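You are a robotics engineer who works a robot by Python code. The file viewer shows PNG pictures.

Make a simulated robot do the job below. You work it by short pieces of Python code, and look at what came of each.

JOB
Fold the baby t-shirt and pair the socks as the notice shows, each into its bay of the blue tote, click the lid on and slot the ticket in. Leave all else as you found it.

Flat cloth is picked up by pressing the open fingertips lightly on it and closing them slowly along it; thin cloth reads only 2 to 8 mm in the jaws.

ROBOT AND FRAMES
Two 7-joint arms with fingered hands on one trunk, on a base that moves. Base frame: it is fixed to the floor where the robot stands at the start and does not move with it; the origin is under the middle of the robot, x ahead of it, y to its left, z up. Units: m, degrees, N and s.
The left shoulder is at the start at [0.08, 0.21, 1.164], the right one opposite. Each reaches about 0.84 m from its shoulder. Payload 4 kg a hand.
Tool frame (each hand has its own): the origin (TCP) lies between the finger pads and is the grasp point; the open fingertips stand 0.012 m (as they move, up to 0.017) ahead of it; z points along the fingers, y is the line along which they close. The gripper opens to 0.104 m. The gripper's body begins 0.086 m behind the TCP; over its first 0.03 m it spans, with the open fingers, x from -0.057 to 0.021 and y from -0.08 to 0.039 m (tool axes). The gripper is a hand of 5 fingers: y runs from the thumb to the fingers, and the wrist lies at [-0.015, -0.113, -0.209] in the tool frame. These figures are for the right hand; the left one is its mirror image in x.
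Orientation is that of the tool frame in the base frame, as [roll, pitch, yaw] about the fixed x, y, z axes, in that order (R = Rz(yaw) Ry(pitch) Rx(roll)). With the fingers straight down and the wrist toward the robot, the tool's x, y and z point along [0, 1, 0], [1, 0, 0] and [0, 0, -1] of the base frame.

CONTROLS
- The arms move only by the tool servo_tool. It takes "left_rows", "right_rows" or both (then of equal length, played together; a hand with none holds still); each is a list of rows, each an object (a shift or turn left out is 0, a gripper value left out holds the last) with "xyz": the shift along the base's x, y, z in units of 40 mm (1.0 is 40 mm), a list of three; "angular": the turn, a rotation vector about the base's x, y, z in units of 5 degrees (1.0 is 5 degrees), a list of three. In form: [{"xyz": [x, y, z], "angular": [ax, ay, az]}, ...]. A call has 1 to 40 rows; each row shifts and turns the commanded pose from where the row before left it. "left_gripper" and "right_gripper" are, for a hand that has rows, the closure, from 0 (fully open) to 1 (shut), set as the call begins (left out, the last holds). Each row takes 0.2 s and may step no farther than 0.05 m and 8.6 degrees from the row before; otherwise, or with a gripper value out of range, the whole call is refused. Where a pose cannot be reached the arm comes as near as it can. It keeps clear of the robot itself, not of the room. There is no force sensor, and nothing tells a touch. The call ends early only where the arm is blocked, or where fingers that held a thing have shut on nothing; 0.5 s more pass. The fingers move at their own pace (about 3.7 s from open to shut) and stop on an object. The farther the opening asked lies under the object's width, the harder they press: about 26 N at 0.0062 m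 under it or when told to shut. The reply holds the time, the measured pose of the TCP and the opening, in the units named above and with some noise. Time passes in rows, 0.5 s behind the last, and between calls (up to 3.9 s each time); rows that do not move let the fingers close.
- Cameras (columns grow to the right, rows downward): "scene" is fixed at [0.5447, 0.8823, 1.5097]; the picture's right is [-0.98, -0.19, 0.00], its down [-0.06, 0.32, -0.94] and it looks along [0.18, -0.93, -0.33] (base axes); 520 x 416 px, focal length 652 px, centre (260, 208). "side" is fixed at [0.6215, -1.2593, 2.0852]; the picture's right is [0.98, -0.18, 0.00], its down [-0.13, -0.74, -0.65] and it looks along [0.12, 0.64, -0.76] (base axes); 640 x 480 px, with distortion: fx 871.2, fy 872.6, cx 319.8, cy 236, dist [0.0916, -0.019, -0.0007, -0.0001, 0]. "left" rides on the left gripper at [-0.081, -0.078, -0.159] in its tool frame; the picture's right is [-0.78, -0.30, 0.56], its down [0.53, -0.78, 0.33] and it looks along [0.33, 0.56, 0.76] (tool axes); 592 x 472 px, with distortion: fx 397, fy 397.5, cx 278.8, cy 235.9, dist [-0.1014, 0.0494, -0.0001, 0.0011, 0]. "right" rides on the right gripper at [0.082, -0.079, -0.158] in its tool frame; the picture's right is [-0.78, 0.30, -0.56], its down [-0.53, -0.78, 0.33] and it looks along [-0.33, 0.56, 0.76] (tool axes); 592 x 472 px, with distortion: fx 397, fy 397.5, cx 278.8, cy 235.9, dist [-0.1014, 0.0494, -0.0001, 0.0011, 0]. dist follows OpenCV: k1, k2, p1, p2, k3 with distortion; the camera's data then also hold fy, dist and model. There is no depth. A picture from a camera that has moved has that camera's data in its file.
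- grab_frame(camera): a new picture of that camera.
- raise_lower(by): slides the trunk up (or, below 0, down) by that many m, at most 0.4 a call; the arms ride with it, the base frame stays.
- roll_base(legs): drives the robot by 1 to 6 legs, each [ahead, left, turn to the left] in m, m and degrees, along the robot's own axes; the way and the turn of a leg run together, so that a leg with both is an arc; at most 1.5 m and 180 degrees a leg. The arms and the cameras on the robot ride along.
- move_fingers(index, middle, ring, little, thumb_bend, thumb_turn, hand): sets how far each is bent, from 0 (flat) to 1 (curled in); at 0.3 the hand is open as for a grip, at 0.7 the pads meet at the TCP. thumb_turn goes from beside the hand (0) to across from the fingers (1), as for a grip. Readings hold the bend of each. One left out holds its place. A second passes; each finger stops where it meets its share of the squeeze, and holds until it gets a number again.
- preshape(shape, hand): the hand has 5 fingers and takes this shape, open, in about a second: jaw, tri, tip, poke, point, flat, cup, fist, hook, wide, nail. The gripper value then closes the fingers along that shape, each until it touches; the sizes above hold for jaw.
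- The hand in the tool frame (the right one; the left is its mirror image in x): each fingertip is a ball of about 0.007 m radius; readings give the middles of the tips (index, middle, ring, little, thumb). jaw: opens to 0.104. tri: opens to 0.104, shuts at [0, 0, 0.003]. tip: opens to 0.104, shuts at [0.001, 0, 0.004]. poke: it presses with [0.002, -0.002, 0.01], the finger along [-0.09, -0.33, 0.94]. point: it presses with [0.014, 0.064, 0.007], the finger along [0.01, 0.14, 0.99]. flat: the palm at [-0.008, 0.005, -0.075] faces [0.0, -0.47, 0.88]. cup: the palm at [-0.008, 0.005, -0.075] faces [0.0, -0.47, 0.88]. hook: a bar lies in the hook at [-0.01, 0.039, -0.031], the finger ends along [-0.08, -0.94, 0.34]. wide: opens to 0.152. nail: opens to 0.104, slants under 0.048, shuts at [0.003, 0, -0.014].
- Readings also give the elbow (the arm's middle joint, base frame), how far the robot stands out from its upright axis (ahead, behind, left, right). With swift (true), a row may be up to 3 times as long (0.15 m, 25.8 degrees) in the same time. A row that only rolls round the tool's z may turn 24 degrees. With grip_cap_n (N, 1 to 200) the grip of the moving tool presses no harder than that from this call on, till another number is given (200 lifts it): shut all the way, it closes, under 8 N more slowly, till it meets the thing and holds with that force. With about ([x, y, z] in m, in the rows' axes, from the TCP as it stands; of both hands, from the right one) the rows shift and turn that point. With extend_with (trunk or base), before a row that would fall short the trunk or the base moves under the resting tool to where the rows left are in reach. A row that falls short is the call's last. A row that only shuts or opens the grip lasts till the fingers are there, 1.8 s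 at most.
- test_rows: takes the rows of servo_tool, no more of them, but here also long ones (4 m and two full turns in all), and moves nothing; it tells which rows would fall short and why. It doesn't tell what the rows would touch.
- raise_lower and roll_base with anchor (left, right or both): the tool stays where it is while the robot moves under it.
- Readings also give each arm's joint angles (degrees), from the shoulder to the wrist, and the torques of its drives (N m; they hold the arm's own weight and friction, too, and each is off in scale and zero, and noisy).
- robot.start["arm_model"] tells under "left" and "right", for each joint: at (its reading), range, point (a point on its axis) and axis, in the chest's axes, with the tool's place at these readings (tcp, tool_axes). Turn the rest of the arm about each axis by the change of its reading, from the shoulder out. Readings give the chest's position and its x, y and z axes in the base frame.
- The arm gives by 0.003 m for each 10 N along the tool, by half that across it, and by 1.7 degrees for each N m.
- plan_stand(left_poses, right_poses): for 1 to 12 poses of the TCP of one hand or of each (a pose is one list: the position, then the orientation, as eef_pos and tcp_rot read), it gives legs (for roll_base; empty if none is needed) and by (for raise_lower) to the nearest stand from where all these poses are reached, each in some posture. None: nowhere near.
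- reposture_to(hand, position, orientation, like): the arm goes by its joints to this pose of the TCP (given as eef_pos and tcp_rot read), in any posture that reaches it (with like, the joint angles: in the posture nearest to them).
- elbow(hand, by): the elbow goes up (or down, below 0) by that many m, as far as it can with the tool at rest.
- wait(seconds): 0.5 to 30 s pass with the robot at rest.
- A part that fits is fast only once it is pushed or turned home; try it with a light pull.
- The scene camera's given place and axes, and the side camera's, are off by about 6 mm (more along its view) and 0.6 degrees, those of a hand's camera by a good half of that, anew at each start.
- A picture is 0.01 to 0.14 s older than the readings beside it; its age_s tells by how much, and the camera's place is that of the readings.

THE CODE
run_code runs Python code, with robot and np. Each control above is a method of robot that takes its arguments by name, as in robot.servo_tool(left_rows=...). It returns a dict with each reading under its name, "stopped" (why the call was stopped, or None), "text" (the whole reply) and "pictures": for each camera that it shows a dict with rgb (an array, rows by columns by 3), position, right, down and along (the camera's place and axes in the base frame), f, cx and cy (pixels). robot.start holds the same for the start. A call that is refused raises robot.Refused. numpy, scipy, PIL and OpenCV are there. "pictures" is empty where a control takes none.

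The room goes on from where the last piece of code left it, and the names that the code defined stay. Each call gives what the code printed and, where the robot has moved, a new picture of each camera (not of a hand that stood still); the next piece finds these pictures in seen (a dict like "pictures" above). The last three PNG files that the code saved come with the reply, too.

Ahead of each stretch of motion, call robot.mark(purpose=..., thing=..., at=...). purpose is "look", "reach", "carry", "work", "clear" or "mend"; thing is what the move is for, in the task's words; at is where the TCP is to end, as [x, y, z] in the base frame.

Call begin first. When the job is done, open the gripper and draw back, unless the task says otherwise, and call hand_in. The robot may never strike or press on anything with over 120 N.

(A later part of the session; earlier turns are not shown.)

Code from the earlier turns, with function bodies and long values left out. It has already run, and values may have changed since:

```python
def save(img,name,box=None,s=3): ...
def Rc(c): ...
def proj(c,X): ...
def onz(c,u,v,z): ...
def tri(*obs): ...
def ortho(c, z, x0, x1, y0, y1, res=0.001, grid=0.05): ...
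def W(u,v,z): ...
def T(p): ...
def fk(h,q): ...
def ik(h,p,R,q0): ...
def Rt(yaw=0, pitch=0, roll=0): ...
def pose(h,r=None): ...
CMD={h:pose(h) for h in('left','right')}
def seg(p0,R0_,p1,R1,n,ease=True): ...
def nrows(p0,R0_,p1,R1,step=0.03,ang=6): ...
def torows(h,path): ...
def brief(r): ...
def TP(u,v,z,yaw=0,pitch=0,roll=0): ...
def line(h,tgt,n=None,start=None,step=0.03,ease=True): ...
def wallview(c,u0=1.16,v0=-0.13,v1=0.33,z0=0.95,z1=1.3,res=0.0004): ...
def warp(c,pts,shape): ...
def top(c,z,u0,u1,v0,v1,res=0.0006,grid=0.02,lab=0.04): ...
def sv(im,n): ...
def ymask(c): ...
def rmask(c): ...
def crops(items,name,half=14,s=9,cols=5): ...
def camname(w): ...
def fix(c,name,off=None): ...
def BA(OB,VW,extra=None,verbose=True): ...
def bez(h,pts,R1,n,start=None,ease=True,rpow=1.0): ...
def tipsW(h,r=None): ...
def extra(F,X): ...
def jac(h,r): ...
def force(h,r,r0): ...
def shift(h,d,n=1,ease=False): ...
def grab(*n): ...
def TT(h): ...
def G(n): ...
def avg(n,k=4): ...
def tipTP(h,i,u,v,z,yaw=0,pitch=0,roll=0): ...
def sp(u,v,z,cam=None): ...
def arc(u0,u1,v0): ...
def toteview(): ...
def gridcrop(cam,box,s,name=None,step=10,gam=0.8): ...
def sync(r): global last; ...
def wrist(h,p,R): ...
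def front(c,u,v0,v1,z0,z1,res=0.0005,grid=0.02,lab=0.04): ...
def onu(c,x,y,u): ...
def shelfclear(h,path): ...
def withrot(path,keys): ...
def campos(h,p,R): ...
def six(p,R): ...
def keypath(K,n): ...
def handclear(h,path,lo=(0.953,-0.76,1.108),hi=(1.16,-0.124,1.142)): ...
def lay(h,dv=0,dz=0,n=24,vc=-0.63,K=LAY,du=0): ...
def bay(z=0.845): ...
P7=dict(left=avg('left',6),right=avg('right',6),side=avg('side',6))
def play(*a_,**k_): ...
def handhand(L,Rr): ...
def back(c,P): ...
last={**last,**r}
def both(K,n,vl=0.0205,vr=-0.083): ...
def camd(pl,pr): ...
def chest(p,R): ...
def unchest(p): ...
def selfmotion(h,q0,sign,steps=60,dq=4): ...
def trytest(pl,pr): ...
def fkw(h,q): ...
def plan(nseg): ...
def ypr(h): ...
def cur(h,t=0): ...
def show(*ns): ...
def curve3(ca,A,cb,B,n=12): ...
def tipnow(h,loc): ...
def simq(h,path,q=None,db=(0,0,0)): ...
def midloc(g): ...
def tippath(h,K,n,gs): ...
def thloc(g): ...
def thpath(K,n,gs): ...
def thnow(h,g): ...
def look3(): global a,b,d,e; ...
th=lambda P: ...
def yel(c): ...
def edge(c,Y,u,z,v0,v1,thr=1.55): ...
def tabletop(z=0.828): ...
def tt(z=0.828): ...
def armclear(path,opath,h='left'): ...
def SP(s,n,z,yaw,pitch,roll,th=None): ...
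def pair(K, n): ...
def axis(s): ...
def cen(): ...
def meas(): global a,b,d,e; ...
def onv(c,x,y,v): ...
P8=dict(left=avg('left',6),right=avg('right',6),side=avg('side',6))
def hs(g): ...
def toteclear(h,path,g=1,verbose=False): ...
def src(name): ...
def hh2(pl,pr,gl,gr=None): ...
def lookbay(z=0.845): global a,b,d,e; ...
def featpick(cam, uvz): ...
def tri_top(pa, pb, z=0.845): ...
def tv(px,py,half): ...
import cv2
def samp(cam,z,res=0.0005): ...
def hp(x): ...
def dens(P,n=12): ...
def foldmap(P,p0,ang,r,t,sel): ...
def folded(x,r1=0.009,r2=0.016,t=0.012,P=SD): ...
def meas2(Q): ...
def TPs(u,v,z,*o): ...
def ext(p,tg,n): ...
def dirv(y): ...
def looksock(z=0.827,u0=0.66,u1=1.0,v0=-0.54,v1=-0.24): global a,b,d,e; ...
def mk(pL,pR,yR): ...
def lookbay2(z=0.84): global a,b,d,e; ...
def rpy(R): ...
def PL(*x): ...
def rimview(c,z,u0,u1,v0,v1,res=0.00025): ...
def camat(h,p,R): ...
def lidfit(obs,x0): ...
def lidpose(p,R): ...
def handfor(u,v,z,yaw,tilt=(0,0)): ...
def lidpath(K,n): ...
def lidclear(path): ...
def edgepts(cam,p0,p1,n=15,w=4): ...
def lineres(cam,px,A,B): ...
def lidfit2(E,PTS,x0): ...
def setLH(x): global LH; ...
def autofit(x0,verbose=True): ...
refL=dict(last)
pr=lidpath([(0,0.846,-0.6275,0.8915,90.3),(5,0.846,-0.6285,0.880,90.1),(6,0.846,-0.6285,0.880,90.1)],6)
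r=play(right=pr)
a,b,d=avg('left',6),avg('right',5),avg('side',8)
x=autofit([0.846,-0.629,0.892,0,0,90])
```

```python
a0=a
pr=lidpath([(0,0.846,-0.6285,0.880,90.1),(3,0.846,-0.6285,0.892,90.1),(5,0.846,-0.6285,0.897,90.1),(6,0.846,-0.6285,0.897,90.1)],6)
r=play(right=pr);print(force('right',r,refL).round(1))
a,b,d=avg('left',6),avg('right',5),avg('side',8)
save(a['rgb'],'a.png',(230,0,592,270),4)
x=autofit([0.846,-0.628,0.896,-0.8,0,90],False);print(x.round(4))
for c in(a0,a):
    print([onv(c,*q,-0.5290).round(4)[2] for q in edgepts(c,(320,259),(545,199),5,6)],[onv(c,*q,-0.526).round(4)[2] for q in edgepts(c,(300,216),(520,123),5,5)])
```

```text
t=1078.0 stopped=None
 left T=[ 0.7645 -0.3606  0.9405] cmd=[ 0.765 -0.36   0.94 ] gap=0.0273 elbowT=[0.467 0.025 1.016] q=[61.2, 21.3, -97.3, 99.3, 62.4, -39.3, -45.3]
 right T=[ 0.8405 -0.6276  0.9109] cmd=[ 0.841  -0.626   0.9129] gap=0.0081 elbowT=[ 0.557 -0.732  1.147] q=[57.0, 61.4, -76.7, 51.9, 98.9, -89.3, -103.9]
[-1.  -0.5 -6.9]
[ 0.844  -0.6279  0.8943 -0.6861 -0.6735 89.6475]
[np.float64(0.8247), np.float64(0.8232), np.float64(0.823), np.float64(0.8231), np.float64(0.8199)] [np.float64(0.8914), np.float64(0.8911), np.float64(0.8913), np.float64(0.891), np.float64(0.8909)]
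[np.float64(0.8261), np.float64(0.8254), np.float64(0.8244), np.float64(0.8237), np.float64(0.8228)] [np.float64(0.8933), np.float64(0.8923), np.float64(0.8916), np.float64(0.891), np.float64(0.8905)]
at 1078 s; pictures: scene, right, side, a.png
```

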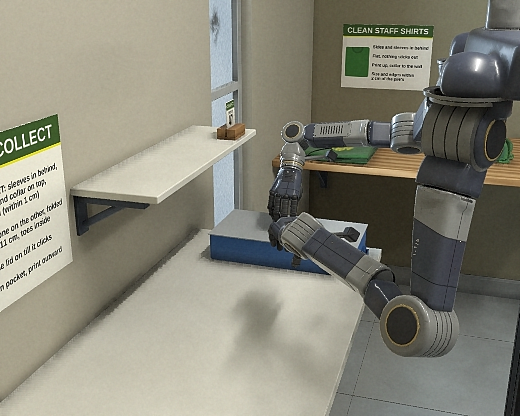

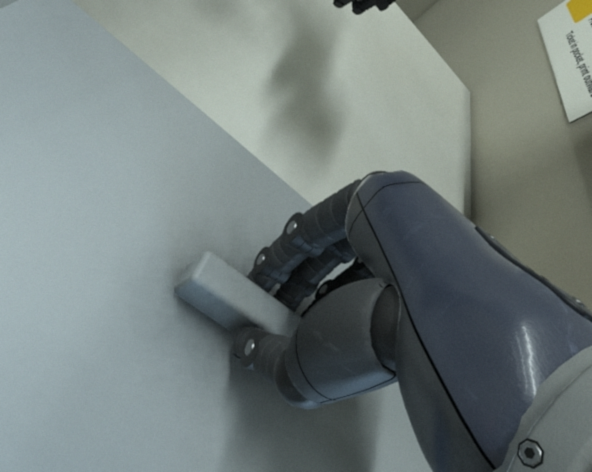

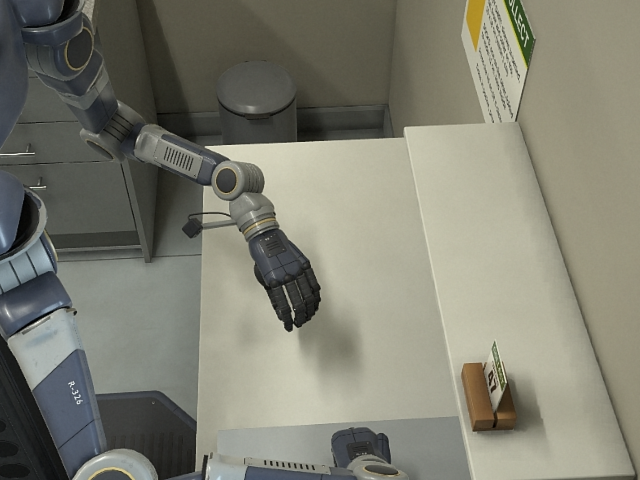

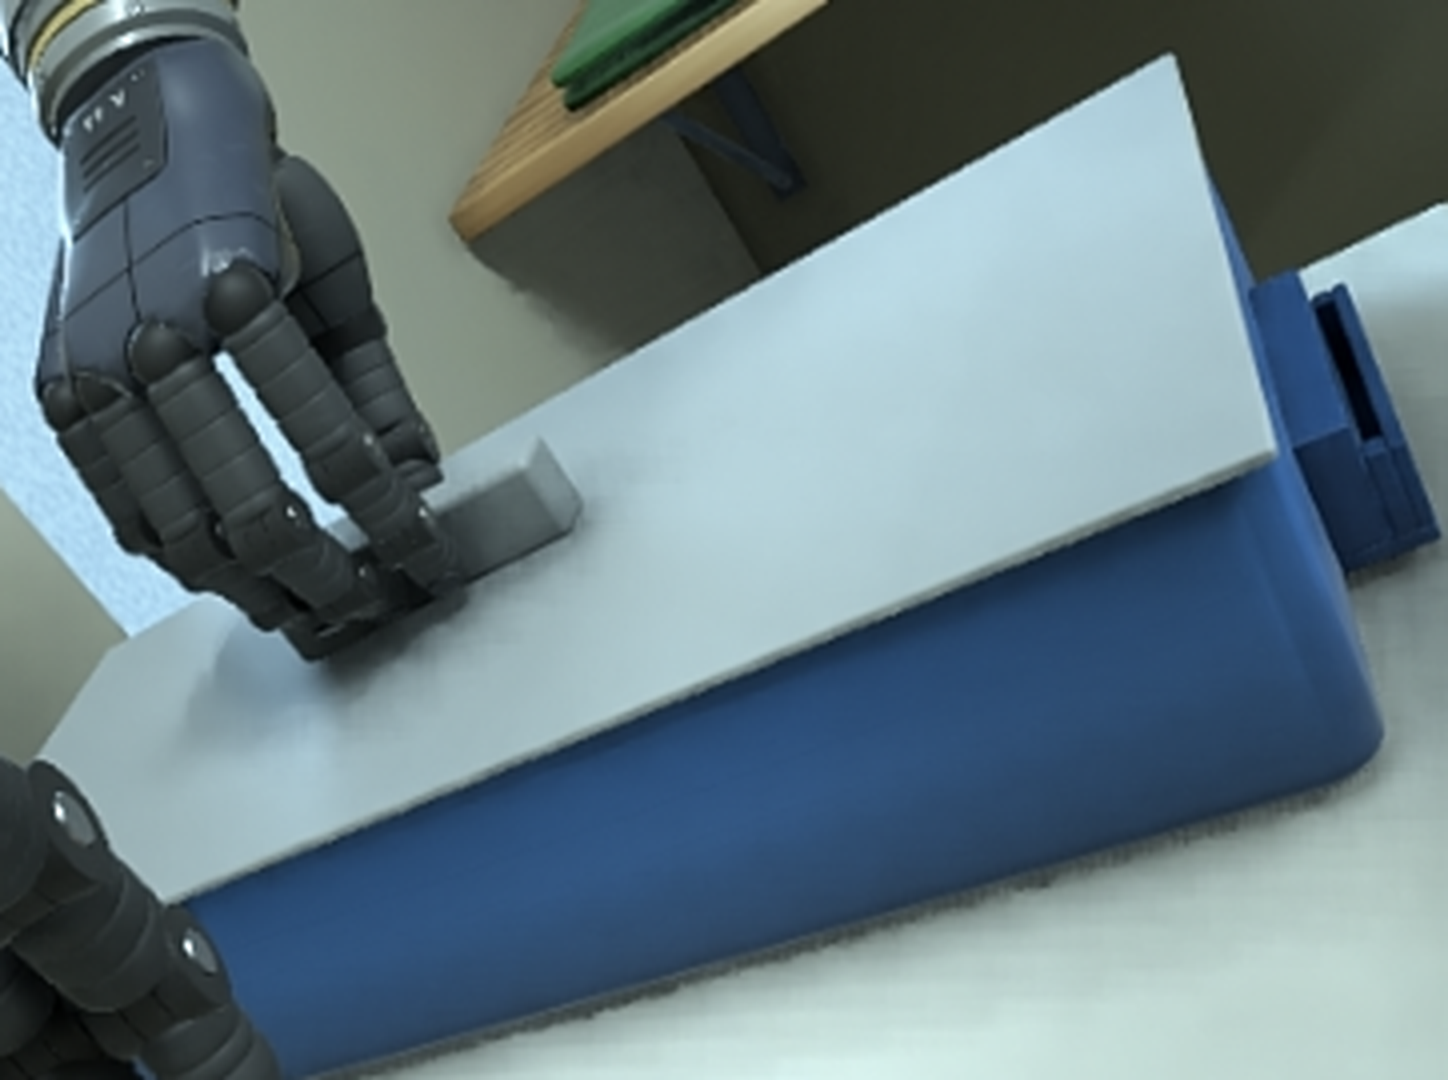

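```python
r=play(right=lidpath([(0,0.846,-0.6285,0.897,90.1),(3,0.846,-0.6285,0.8915,90.1)],3));print(force('right',r,refL).round(1))
d=avg('side',16);e=avg('scene',16);a=avg('left',8);P12=dict(left=a,side=d,scene=e)
sv(np.hstack([gridcrop(P8['left'],(80,0,230,130),6,gam=0.8,step=10),gridcrop(P8['right'],(340,0,490,130),6,gam=0.8,step=10)]),'a.png')
sv(np.hstack([gridcrop(P7['left'],(10,30,190,190),5,step=10),gridcrop(P7['right'],(360,50,540,210),5,step=10)]),'b.png')
sv(np.hstack([gridcrop(d,(450,330,530,440),8,step=5),gridcrop(e,(205,90,265,145),16,step=5)]),'c.png')
```

```text
t=1079.7 stopped=None
 left T=[ 0.7645 -0.3603  0.9402] cmd=[ 0.765 -0.36   0.94 ] gap=0.0273 elbowT=[0.468 0.025 1.016] q=[61.0, 21.3, -97.2, 99.2, 62.5, -39.2, -45.4]
 right T=[ 0.8413 -0.6274  0.9085] cmd=[ 0.841  -0.626   0.9074] gap=0.0086 elbowT=[ 0.558 -0.731  1.147] q=[56.7, 61.2, -76.5, 51.3, 98.7, -89.1, -104.4]
[-0.2 -1.9  5.4]
at 1080 s; pictures: scene, side, a.png, b.png, c.png
```

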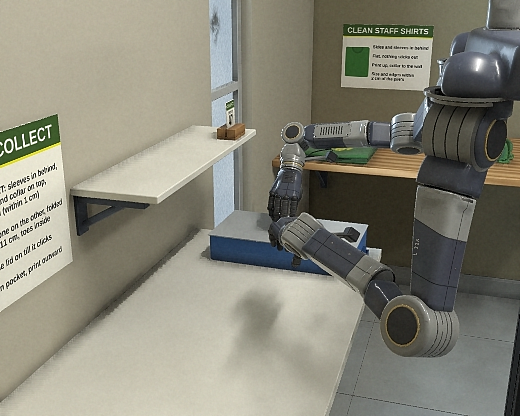

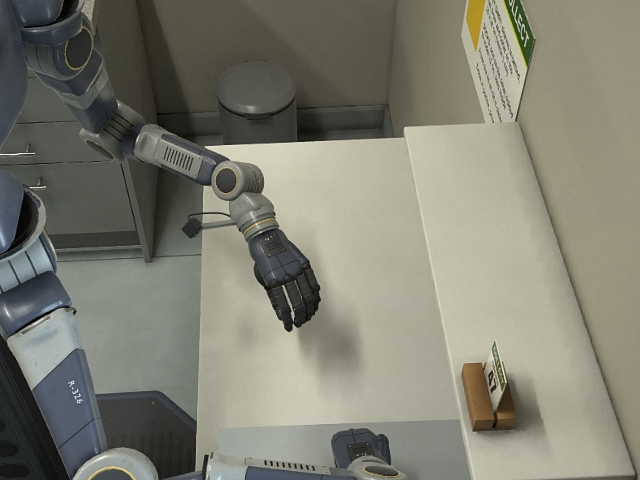

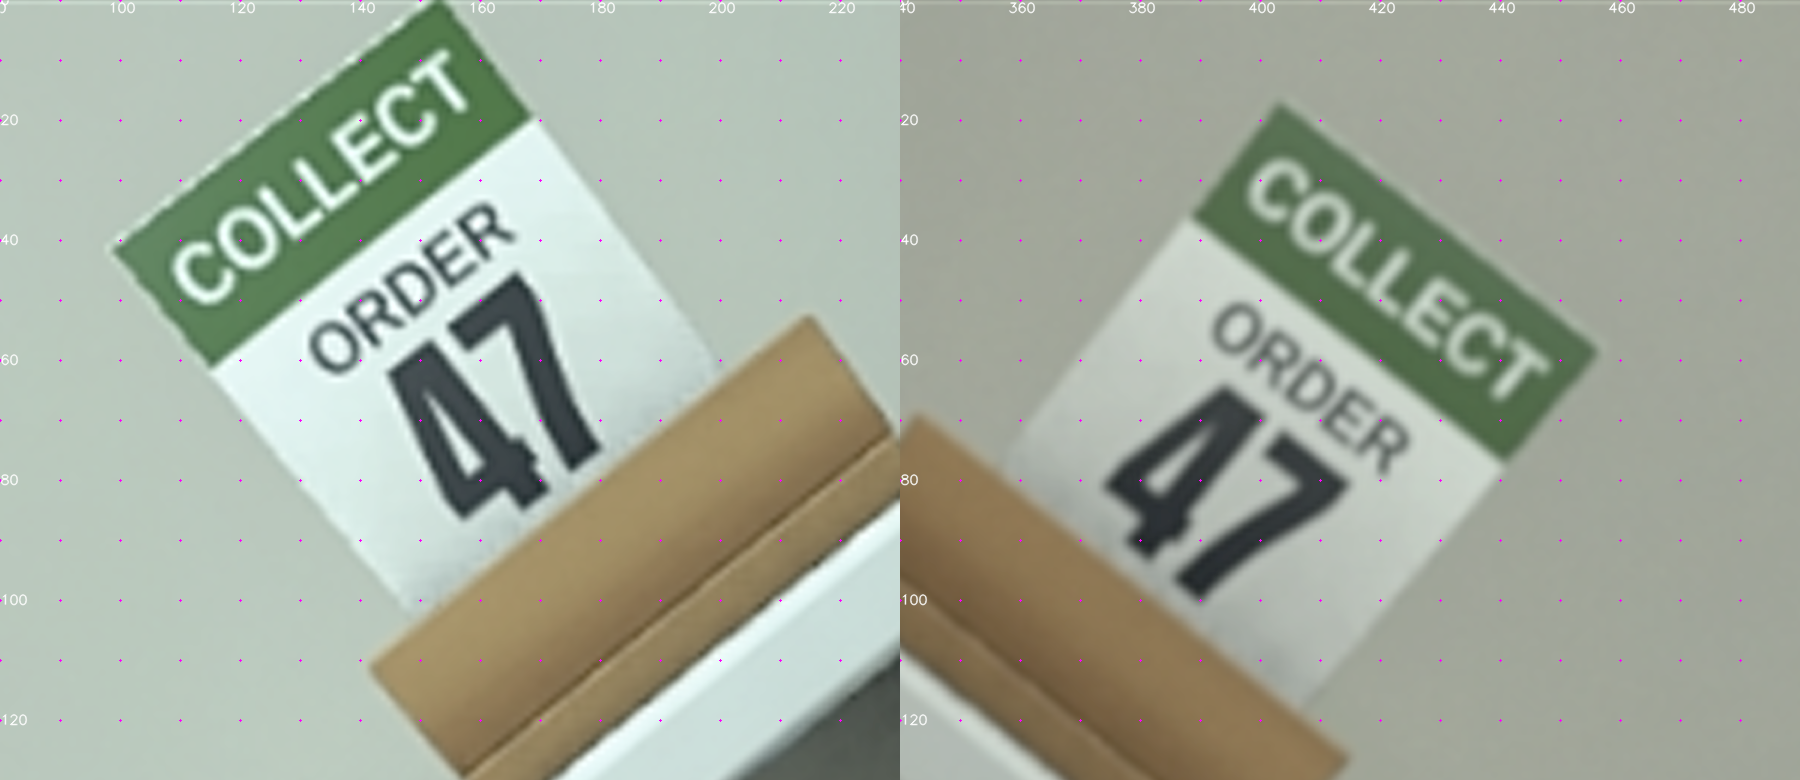

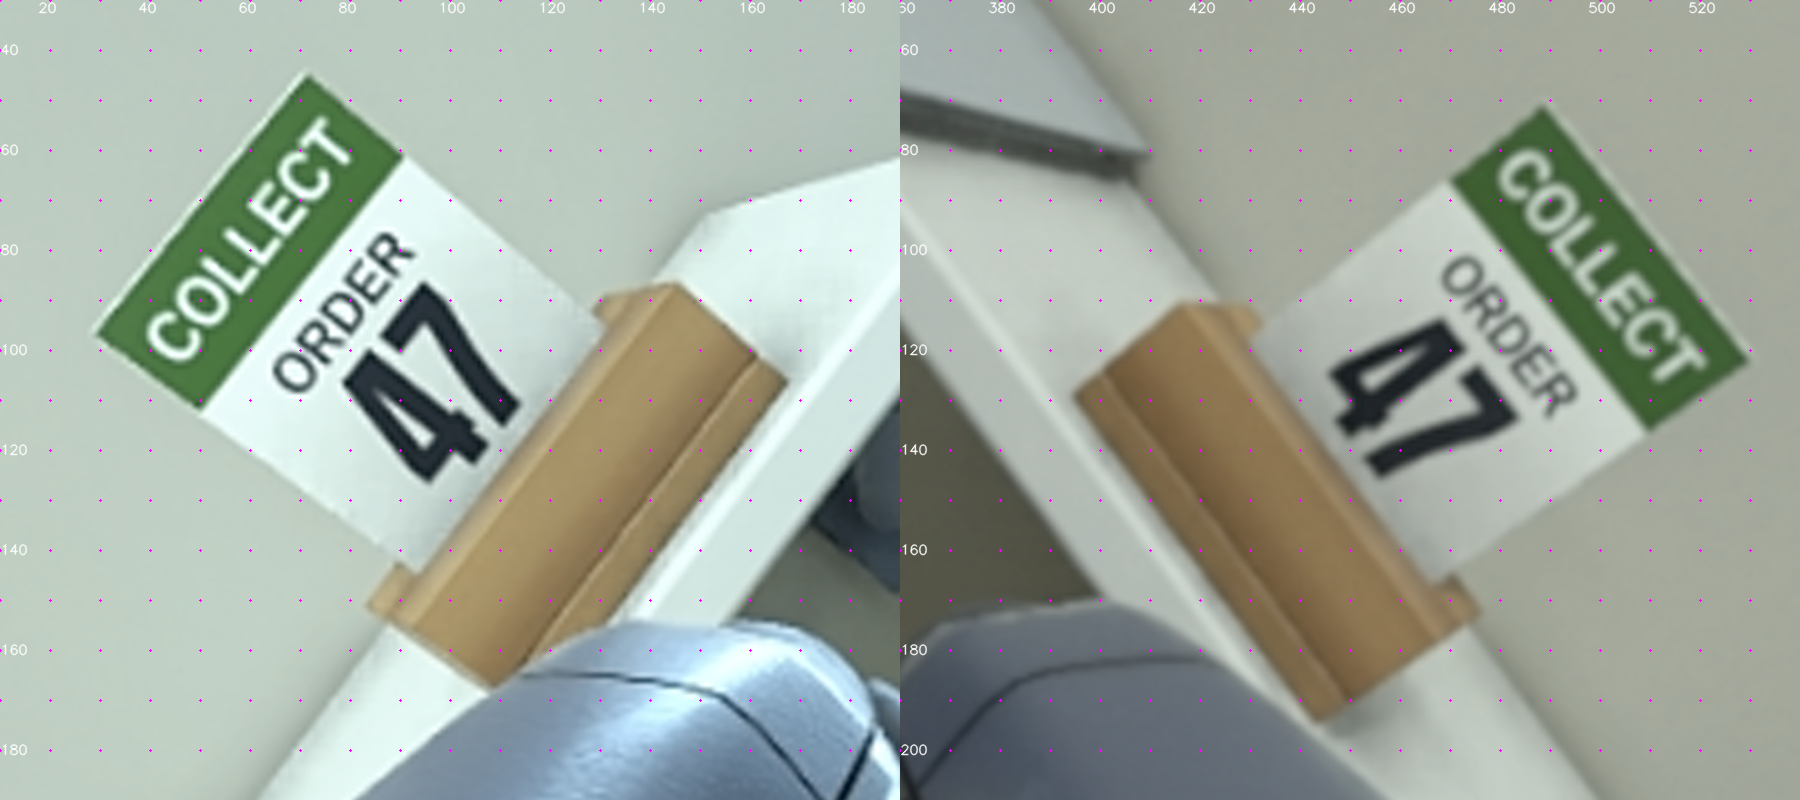

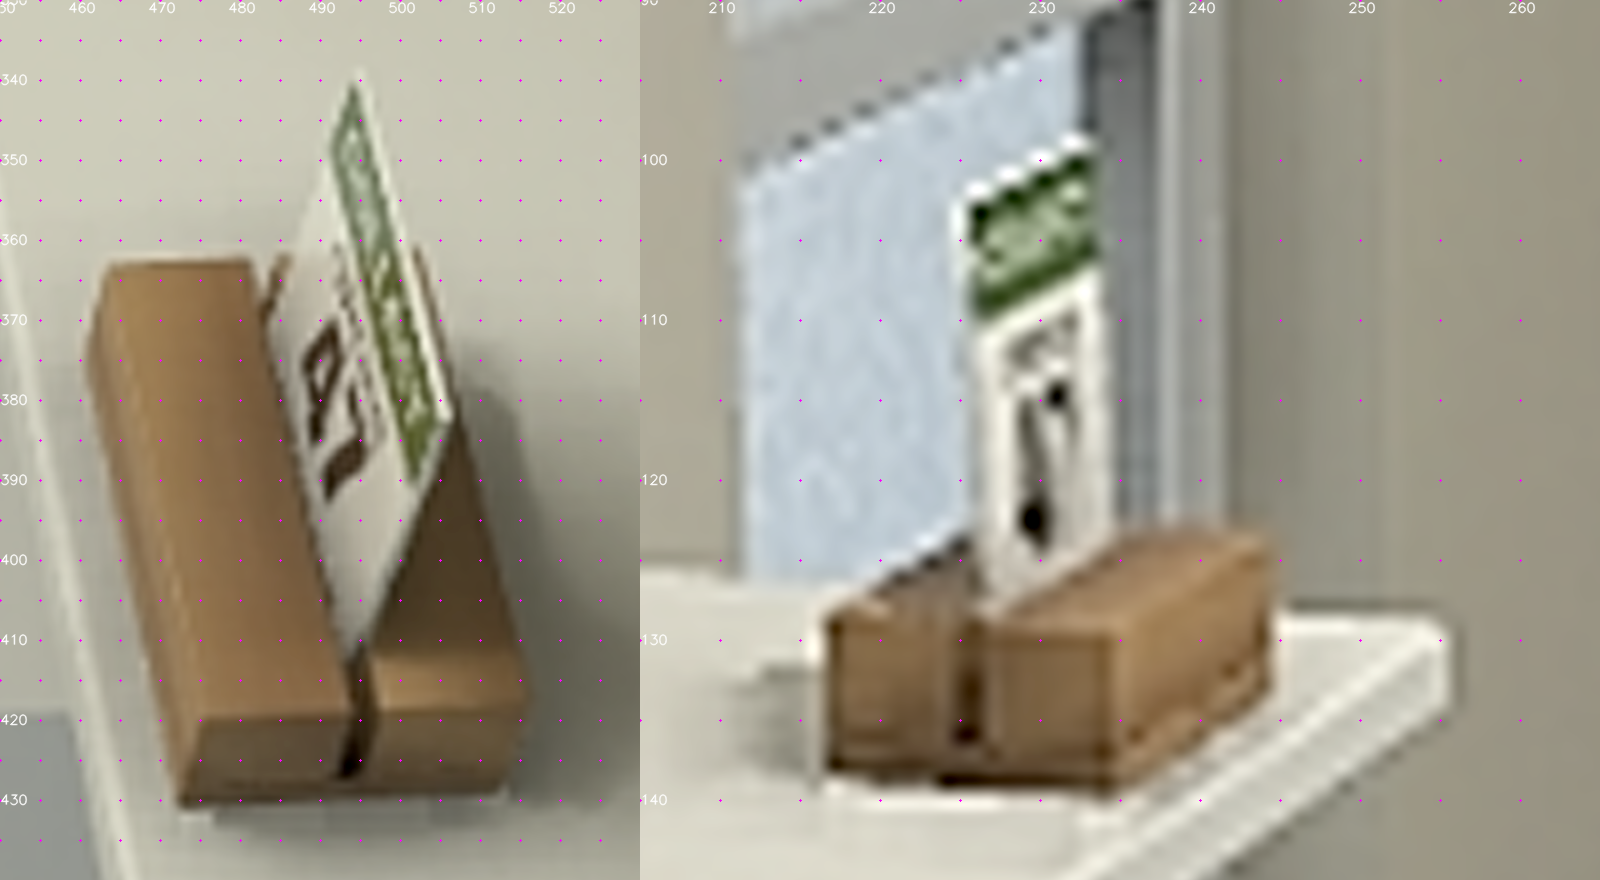

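```python
l8,r8,l7,r7=P8['left'],P8['right'],P7['left'],P7['right']
TK={'TL':[(l8,98.7,41.3),(r8,403,16.8),(l7,29.5,97),(r7,488.3,71)],'TR':[(l8,152.8,-0.6),(r8,456.3,58.5),(l7,71.3,44.5),(r7,529.7,122)],
'GL':[(l8,115.3,61.3),(r8,388.5,36),(l7,50.3,112),(r7,469.7,86)],'GR':[(l8,169,19.5),(r8,441,77),(l7,91,61),(r7,509.7,136.3)],
'4':[(l8,157,86.5),(r8,373.7,81),(l7,95.7,126.7),(r7,445.3,124)],
'holder top L':[(l8,141.3,111),(r8,343,68.5),(r7,416,110.5)],'holder top R':[(l8,214.7,52),(r8,414.7,126.7),(l7,145,86.3)],'holder mid R':[(l8,228.7,72),(l7,161.5,101),(r7,450,190)],'holder bot R':[(l7,167.7,106.5),(r7,444,194.7),(d,472.5,431)]}
TKP={}
for k,o in TK.items():
    X,res=tri(*o);TKP[k]=T(X);print(k,T(X).round(4),np.round(res,4))
print('side',[T(onz(d,*p,TKP['TL'][2])).round(4) for p in((494,340),(504.6,383),(506.7,381.5))],[T(onz(d,*p,1.152)).round(4) for p in((493.3,418.5),(497,418.3))])
```

```text
TL [ 1.0096 -0.6093  1.2214] [0.0007 0.0002 0.0002 0.0005]
TR [ 1.0113 -0.6684  1.2216] [0.0009 0.0004 0.0003 0.0006]
GL [ 1.0094 -0.6094  1.2019] [0.0003 0.0001 0.0002 0.0002]
GR [ 1.01   -0.6687  1.202 ] [0.0003 0.0002 0.0001 0.0003]
4 [ 1.0083 -0.6236  1.1649] [0.0004 0.0003 0.0001 0.0001]
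holder top L [ 0.9827 -0.5992  1.1565] [0.0007 0.0001 0.0007]
holder top R [ 0.985  -0.6788  1.1565] [0.0008 0.0006 0.0002]
holder mid R [ 0.9834 -0.6784  1.1371] [0.0005 0.0002 0.0004]
holder bot R [ 0.9807 -0.6782  1.1304] [0.0006 0.001  0.0005]
side [array([ 1.0069, -0.6092,  1.2214]), array([ 1.007 , -0.6681,  1.2214]), array([ 1.0098, -0.6662,  1.2214])] [array([ 1.0034, -0.6742,  1.152 ]), array([ 1.0079, -0.6741,  1.152 ])]
at 1080 s; pictures: none, as the robot has not moved
```

```python
gT=(1.0095,-0.6365)
y0=ypr('right');print(y0)
KR=[cur('right'),(3,0.835,-0.629,0.97,85,3,0),(9,0.825,-0.632,1.13,42,10,0),(14,0.875,-0.635,1.255,12,10,0),(19,0.99,-0.6365,1.268,2,5,0),(22,*gT,1.245,0.5,3,0)]
pr=keypath(KR,22);pr2=keypath([KR[-1],(26,*gT,1.212,0.5,3,0)],4)
s=trytest(None,pr+pr2);Q=simq('right',pr+pr2);print(s,handclear('right',pr),handclear('right',pr,(0.98,-0.68,1.128),(1.035,-0.6,1.2215)),Q[[2,8,13,21,25]].round(0))
if 'every' in s and handclear('right',pr)>0.02:
    robot.mark(purpose="clear",thing="lid",at=pr[2][0].tolist())
    r=robot.preshape(shape='tri',hand='right');last={**last,**r};print(r['right_fingertips'],r['right_shape'])
    robot.mark(purpose="reach",thing="ticket",at=pr2[-1][0].tolist())
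    r=play(right=pr[:3],quiet=True)
    r=play(right=pr[3:],rg=0.72);print(r['right_fingertips'])
    b=avg('right',6);d=avg('side',8);a=avg('left',6)
    sv(np.hstack([gridcrop(d,(440,280,560,440),5,step=10),gridcrop(b,(130,230,340,472),3.3,step=10)[:800] if False else cv2.resize(gridcrop(b,(130,230,340,472),3.3,step=10),(693,800))]),'a.png')
    print(np.round(proj(b,np.array([W(*TKP[k]) for k in('TL','TR','GL','GR')])),1))
```

```text
(np.float64(93.87196877918922), np.float64(2.7142902626424714), np.float64(-1.3608095928614075))
every row is in reach 0.036 0.009 [[ 63.  64. -74.  63. 100. -90. -89.   0.]
 [ 81.  70. -65.  95.  97. -77. -35.   0.]
 [ 74.  91. -59.  94.  86. -75.   9.   0.]
 [ 47.  99. -69.  60.  78. -74.  12.   0.]
 [ 49.  95. -70.  63.  76. -71.  14.   0.]]
[[0.0091, 0.0574, 0.0028], [-0.0097, 0.0555, 0.0041], [-0.0249, -0.0082, -0.0505], [-0.0356, -0.0106, -0.057], [0.0002, -0.0559, 0.0032]] tri
t=1086.7 stopped=None
 left T=[ 0.7646 -0.3601  0.9402] cmd=[ 0.765 -0.36   0.94 ] gap=0.0273 elbowT=[0.468 0.025 1.016] q=[61.0, 21.3, -97.2, 99.2, 62.4, -39.3, -45.3]
 right T=[ 1.009  -0.6372  1.2457] cmd=[ 1.0095 -0.6365  1.245 ] gap=0.0275 elbowT=[ 0.619 -0.735  1.328] q=[47.5, 97.9, -67.2, 60.3, 76.8, -74.3, 12.4]
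[[0.0087, 0.0211, 0.0044], [-0.0086, 0.0221, 0.0042], [-0.0253, -0.0072, -0.0547], [-0.0369, -0.0095, -0.0624], [0.0001, -0.0219, 0.003]]
[[196.  298. ]
 [285.7 346.3]
 [181.2 307.5]
 [266.2 354.2]]
at 1087 s; pictures: scene, right, side, a.png
```

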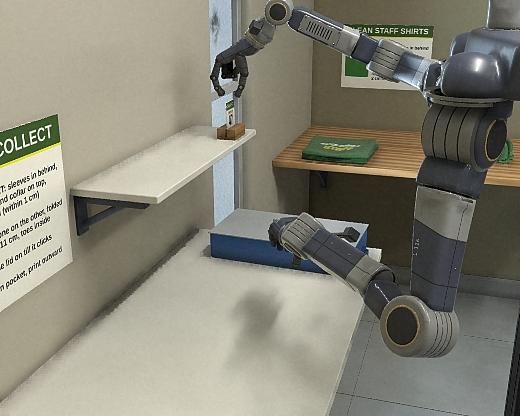

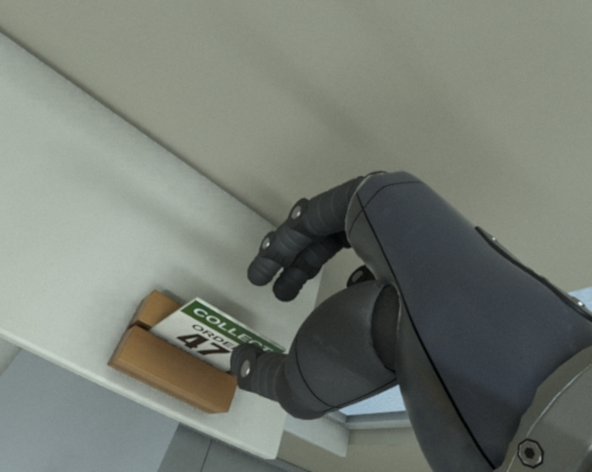

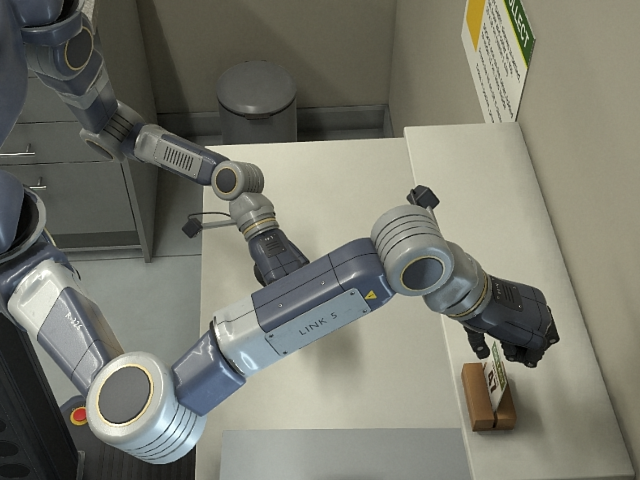

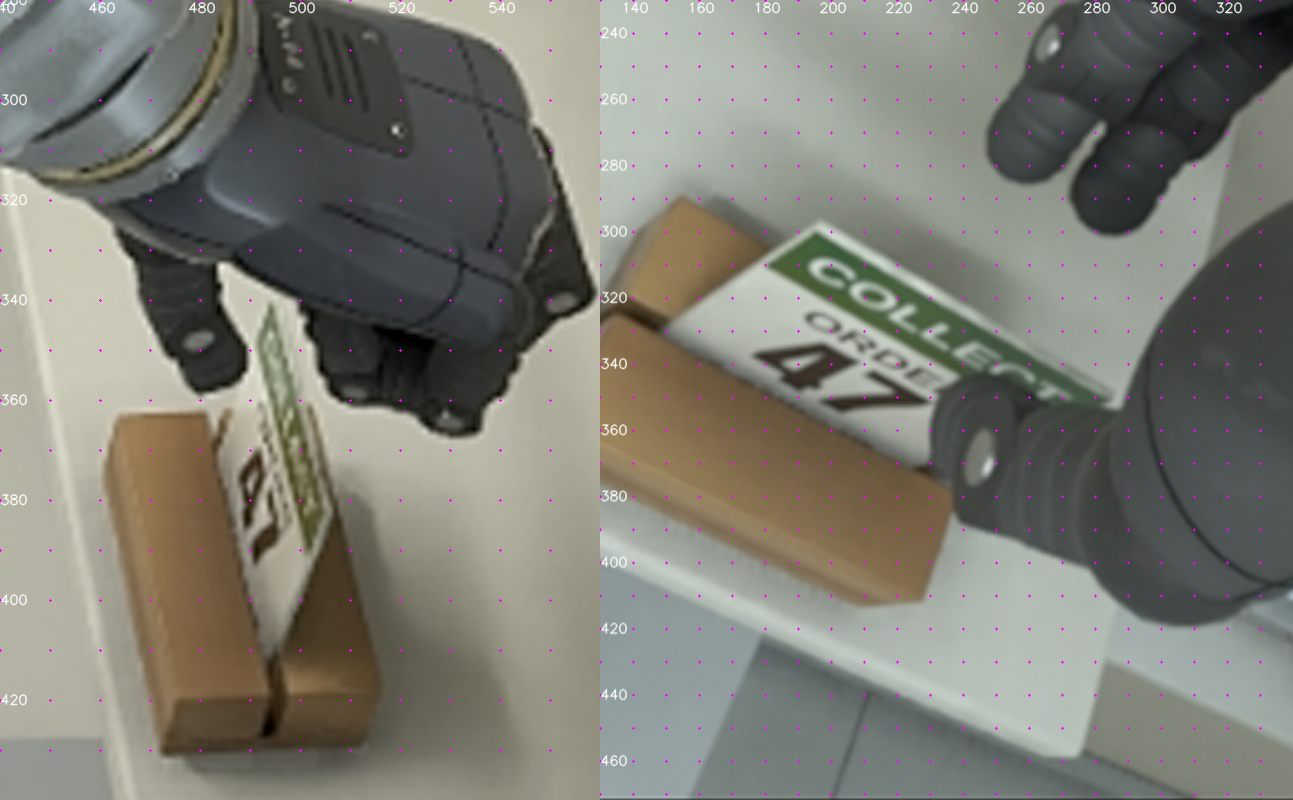

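```python
gT=(1.009,-0.6385)
pr=keypath([cur('right'),(4,*gT,1.212,0.5,4,0)],4)
r=play(right=pr,quiet=True)
r=play(right=[pr[-1]]*7,rg=1,grip_cap_n=10);print(r['right_fingertips'],r['right_bend'])
b=avg('right',6);d=avg('side',8)
sv(np.hstack([gridcrop(d,(440,280,560,440),5,step=10),cv2.resize(gridcrop(b,(110,230,320,472),3.3,step=10),(693,800))]),'a.png')
```

```text
t=1090.4 stopped=None
 left T=[ 0.7645 -0.3601  0.9402] cmd=[ 0.765 -0.36   0.94 ] gap=0.0273 elbowT=[0.468 0.025 1.016] q=[61.0, 21.3, -97.2, 99.2, 62.4, -39.3, -45.3]
 right T=[ 1.009  -0.6388  1.2121] cmd=[ 1.009  -0.6385  1.212 ] gap=0.0 elbowT=[ 0.613 -0.742  1.306] q=[49.3, 93.4, -68.4, 64.4, 73.6, -71.0, 13.8]
[[0.0092, 0.0059, 0.0027], [-0.0099, 0.0046, 0.0039], [-0.0254, -0.0058, -0.064], [-0.037, -0.0058, -0.0693], [-0.0001, -0.0068, 0.0032]] [0.7, 0.7, 1.0, 1.0, 0.7, 1.0]
at 1090 s; pictures: scene, right, side, a.png
```

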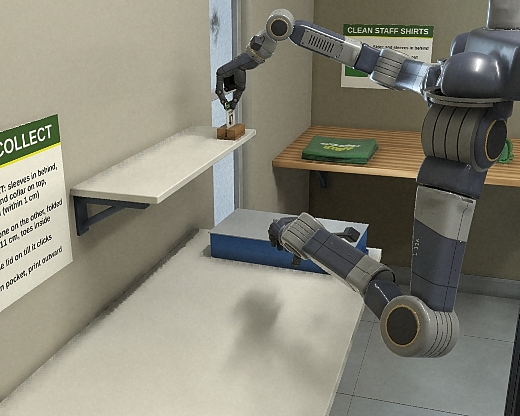

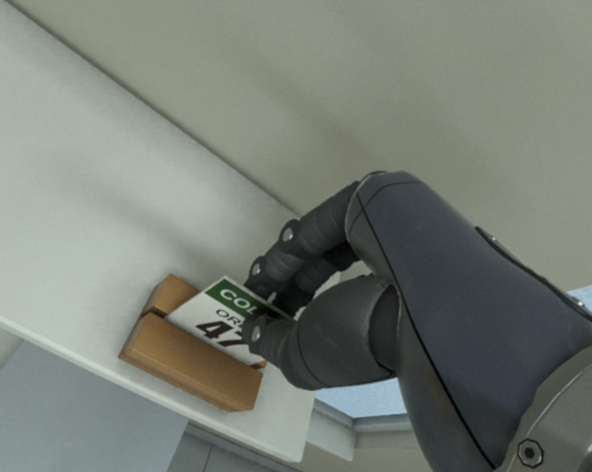

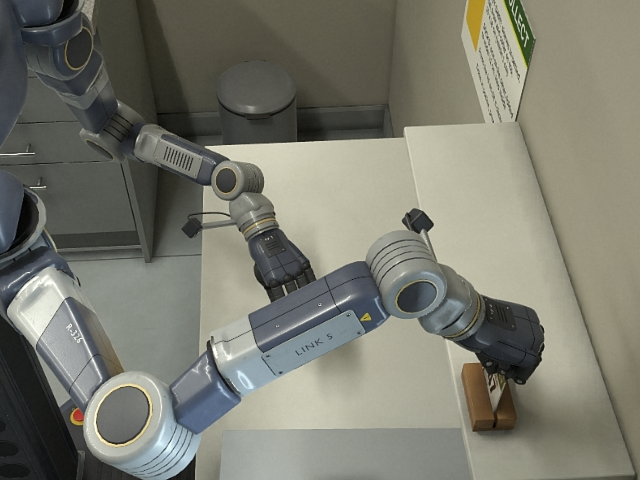

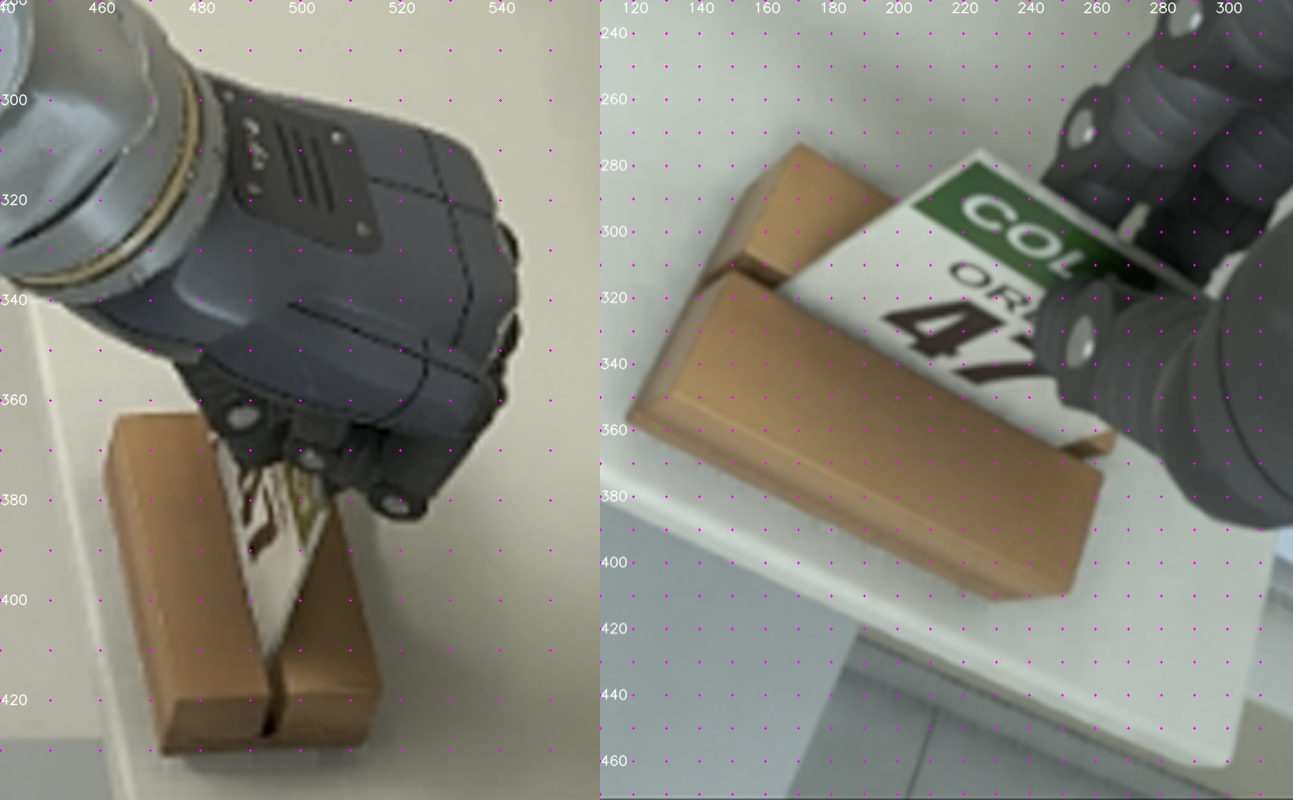

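```python
robot.mark(purpose="carry",thing="ticket",at=W(0.643,-0.628,0.905).tolist())
r=play(right=keypath([cur('right'),(5,1.009,-0.6385,1.245,0.5,4,0)],5));print(r['right_fingertips'])
b=avg('right',6);d=avg('side',8)
sv(np.hstack([gridcrop(d,(440,280,560,440),5,step=10),cv2.resize(gridcrop(b,(110,230,320,472),3.3,step=10),(693,800))]),'a.png')
PKP=np.array([W(0.643,-0.597,0.846),W(0.643,-0.662,0.846),W(0.643,-0.6,0.93)])
for db in((-0.18,-0.11,0),(-0.20,-0.08,0),(-0.17,-0.06,0)):
    p,R=CMD['left'];c=camat('left',p+W(*db),R)
    pre=line('right',(TP(0.643,-0.628,1.04)[0]-W(*db),TP(0,0,0,0,6,0)[1]),n=12);q=simq('right',pre)[-1,:7]
    Q=simq('right',[TP(0.643,-0.628,z_,0,4,0) for z_ in(1.04,1.0,0.95,0.905)],q,db)
    print(db,T(c['position']).round(3),np.round(proj(c,PKP)).tolist(),Q[[0,-1]].round(0))
```

```text
t=1091.8 stopped=None
 left T=[ 0.7645 -0.36    0.9403] cmd=[ 0.765 -0.36   0.94 ] gap=0.0273 elbowT=[0.466 0.023 1.016] q=[61.2, 20.9, -97.1, 99.1, 62.4, -39.5, -45.7]
 right T=[ 1.0086 -0.6396  1.2457] cmd=[ 1.009  -0.6385  1.245 ] gap=0.0 elbowT=[ 0.616 -0.738  1.326] q=[48.3, 97.3, -66.9, 61.4, 76.2, -73.6, 12.5]
[[0.0092, 0.0059, 0.0027], [-0.0091, 0.0049, 0.0033], [-0.0249, -0.0041, -0.0658], [-0.037, -0.0058, -0.0696], [-0.0001, -0.0068, 0.0032]]
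(-0.18, -0.11, 0) [ 0.455 -0.373  1.035] [[353.0, 268.0], [367.0, 218.0], [294.0, 196.0]] [[  68.   70.  -92.  119.   40.  -72.   54.    0.]
 [  73.   56. -112.  107.   17.  -55.   56.    0.]]
(-0.2, -0.08, 0) [ 0.435 -0.343  1.035] [[342.0, 249.0], [356.0, 206.0], [288.0, 182.0]] [[  71.   71.  -90.  114.   44.  -68.   46.    0.]
 [  75.   55. -107.  103.   23.  -52.   47.    0.]]
(-0.17, -0.06, 0) [ 0.465 -0.323  1.035] [[373.0, 225.0], [384.0, 184.0], [320.0, 156.0]] [[  79.   69.  -91.  119.   45.  -67.   42.    0.]
 [  85.   54. -111.  107.   23.  -50.   42.    0.]]
at 1092 s; pictures: scene, right, side, a.png
```

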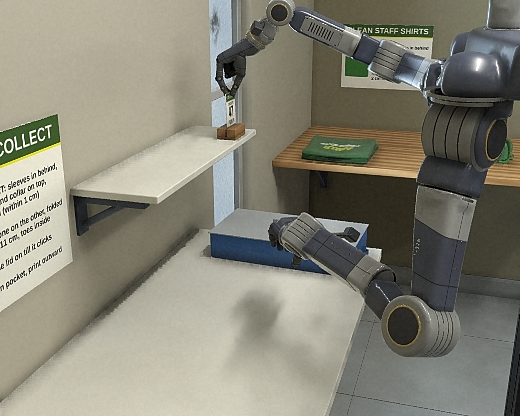

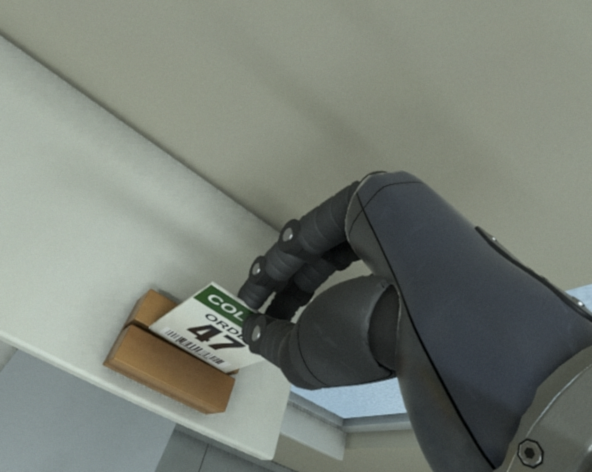

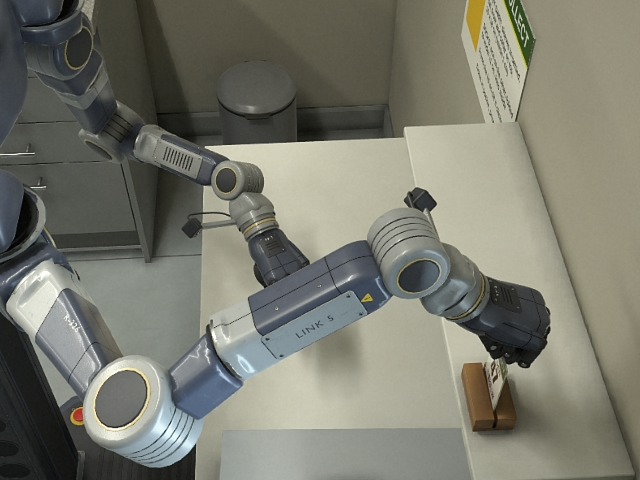

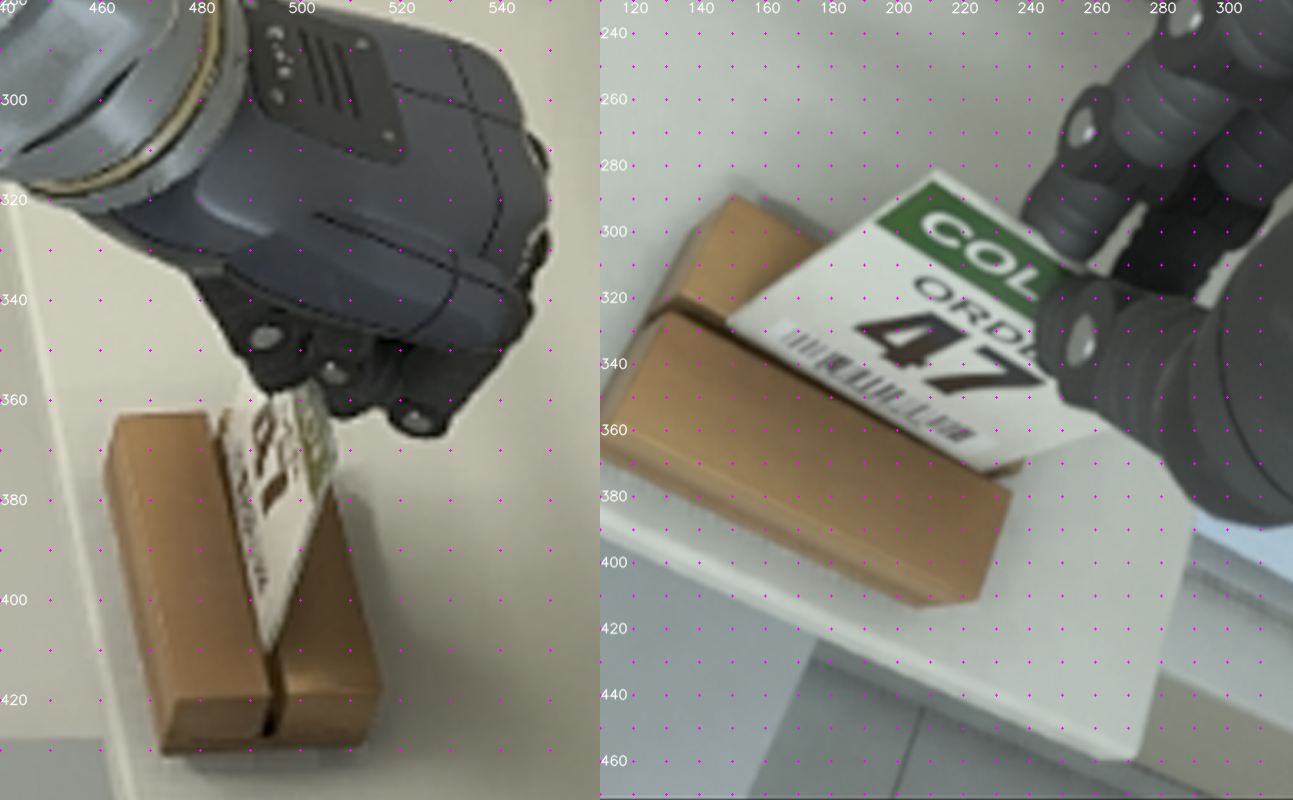

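```python
b=avg('right',10);d=avg('side',12);e=avg('scene',12)
gridcrop(b,(140,270,290,385),9,'a.png',step=5)
sv(np.hstack([gridcrop(d,(475,345,525,420),11,step=5),gridcrop(e,(210,75,260,150),11,step=5)]),'b.png')
```

```text
at 1092 s; pictures: a.png, b.png
```

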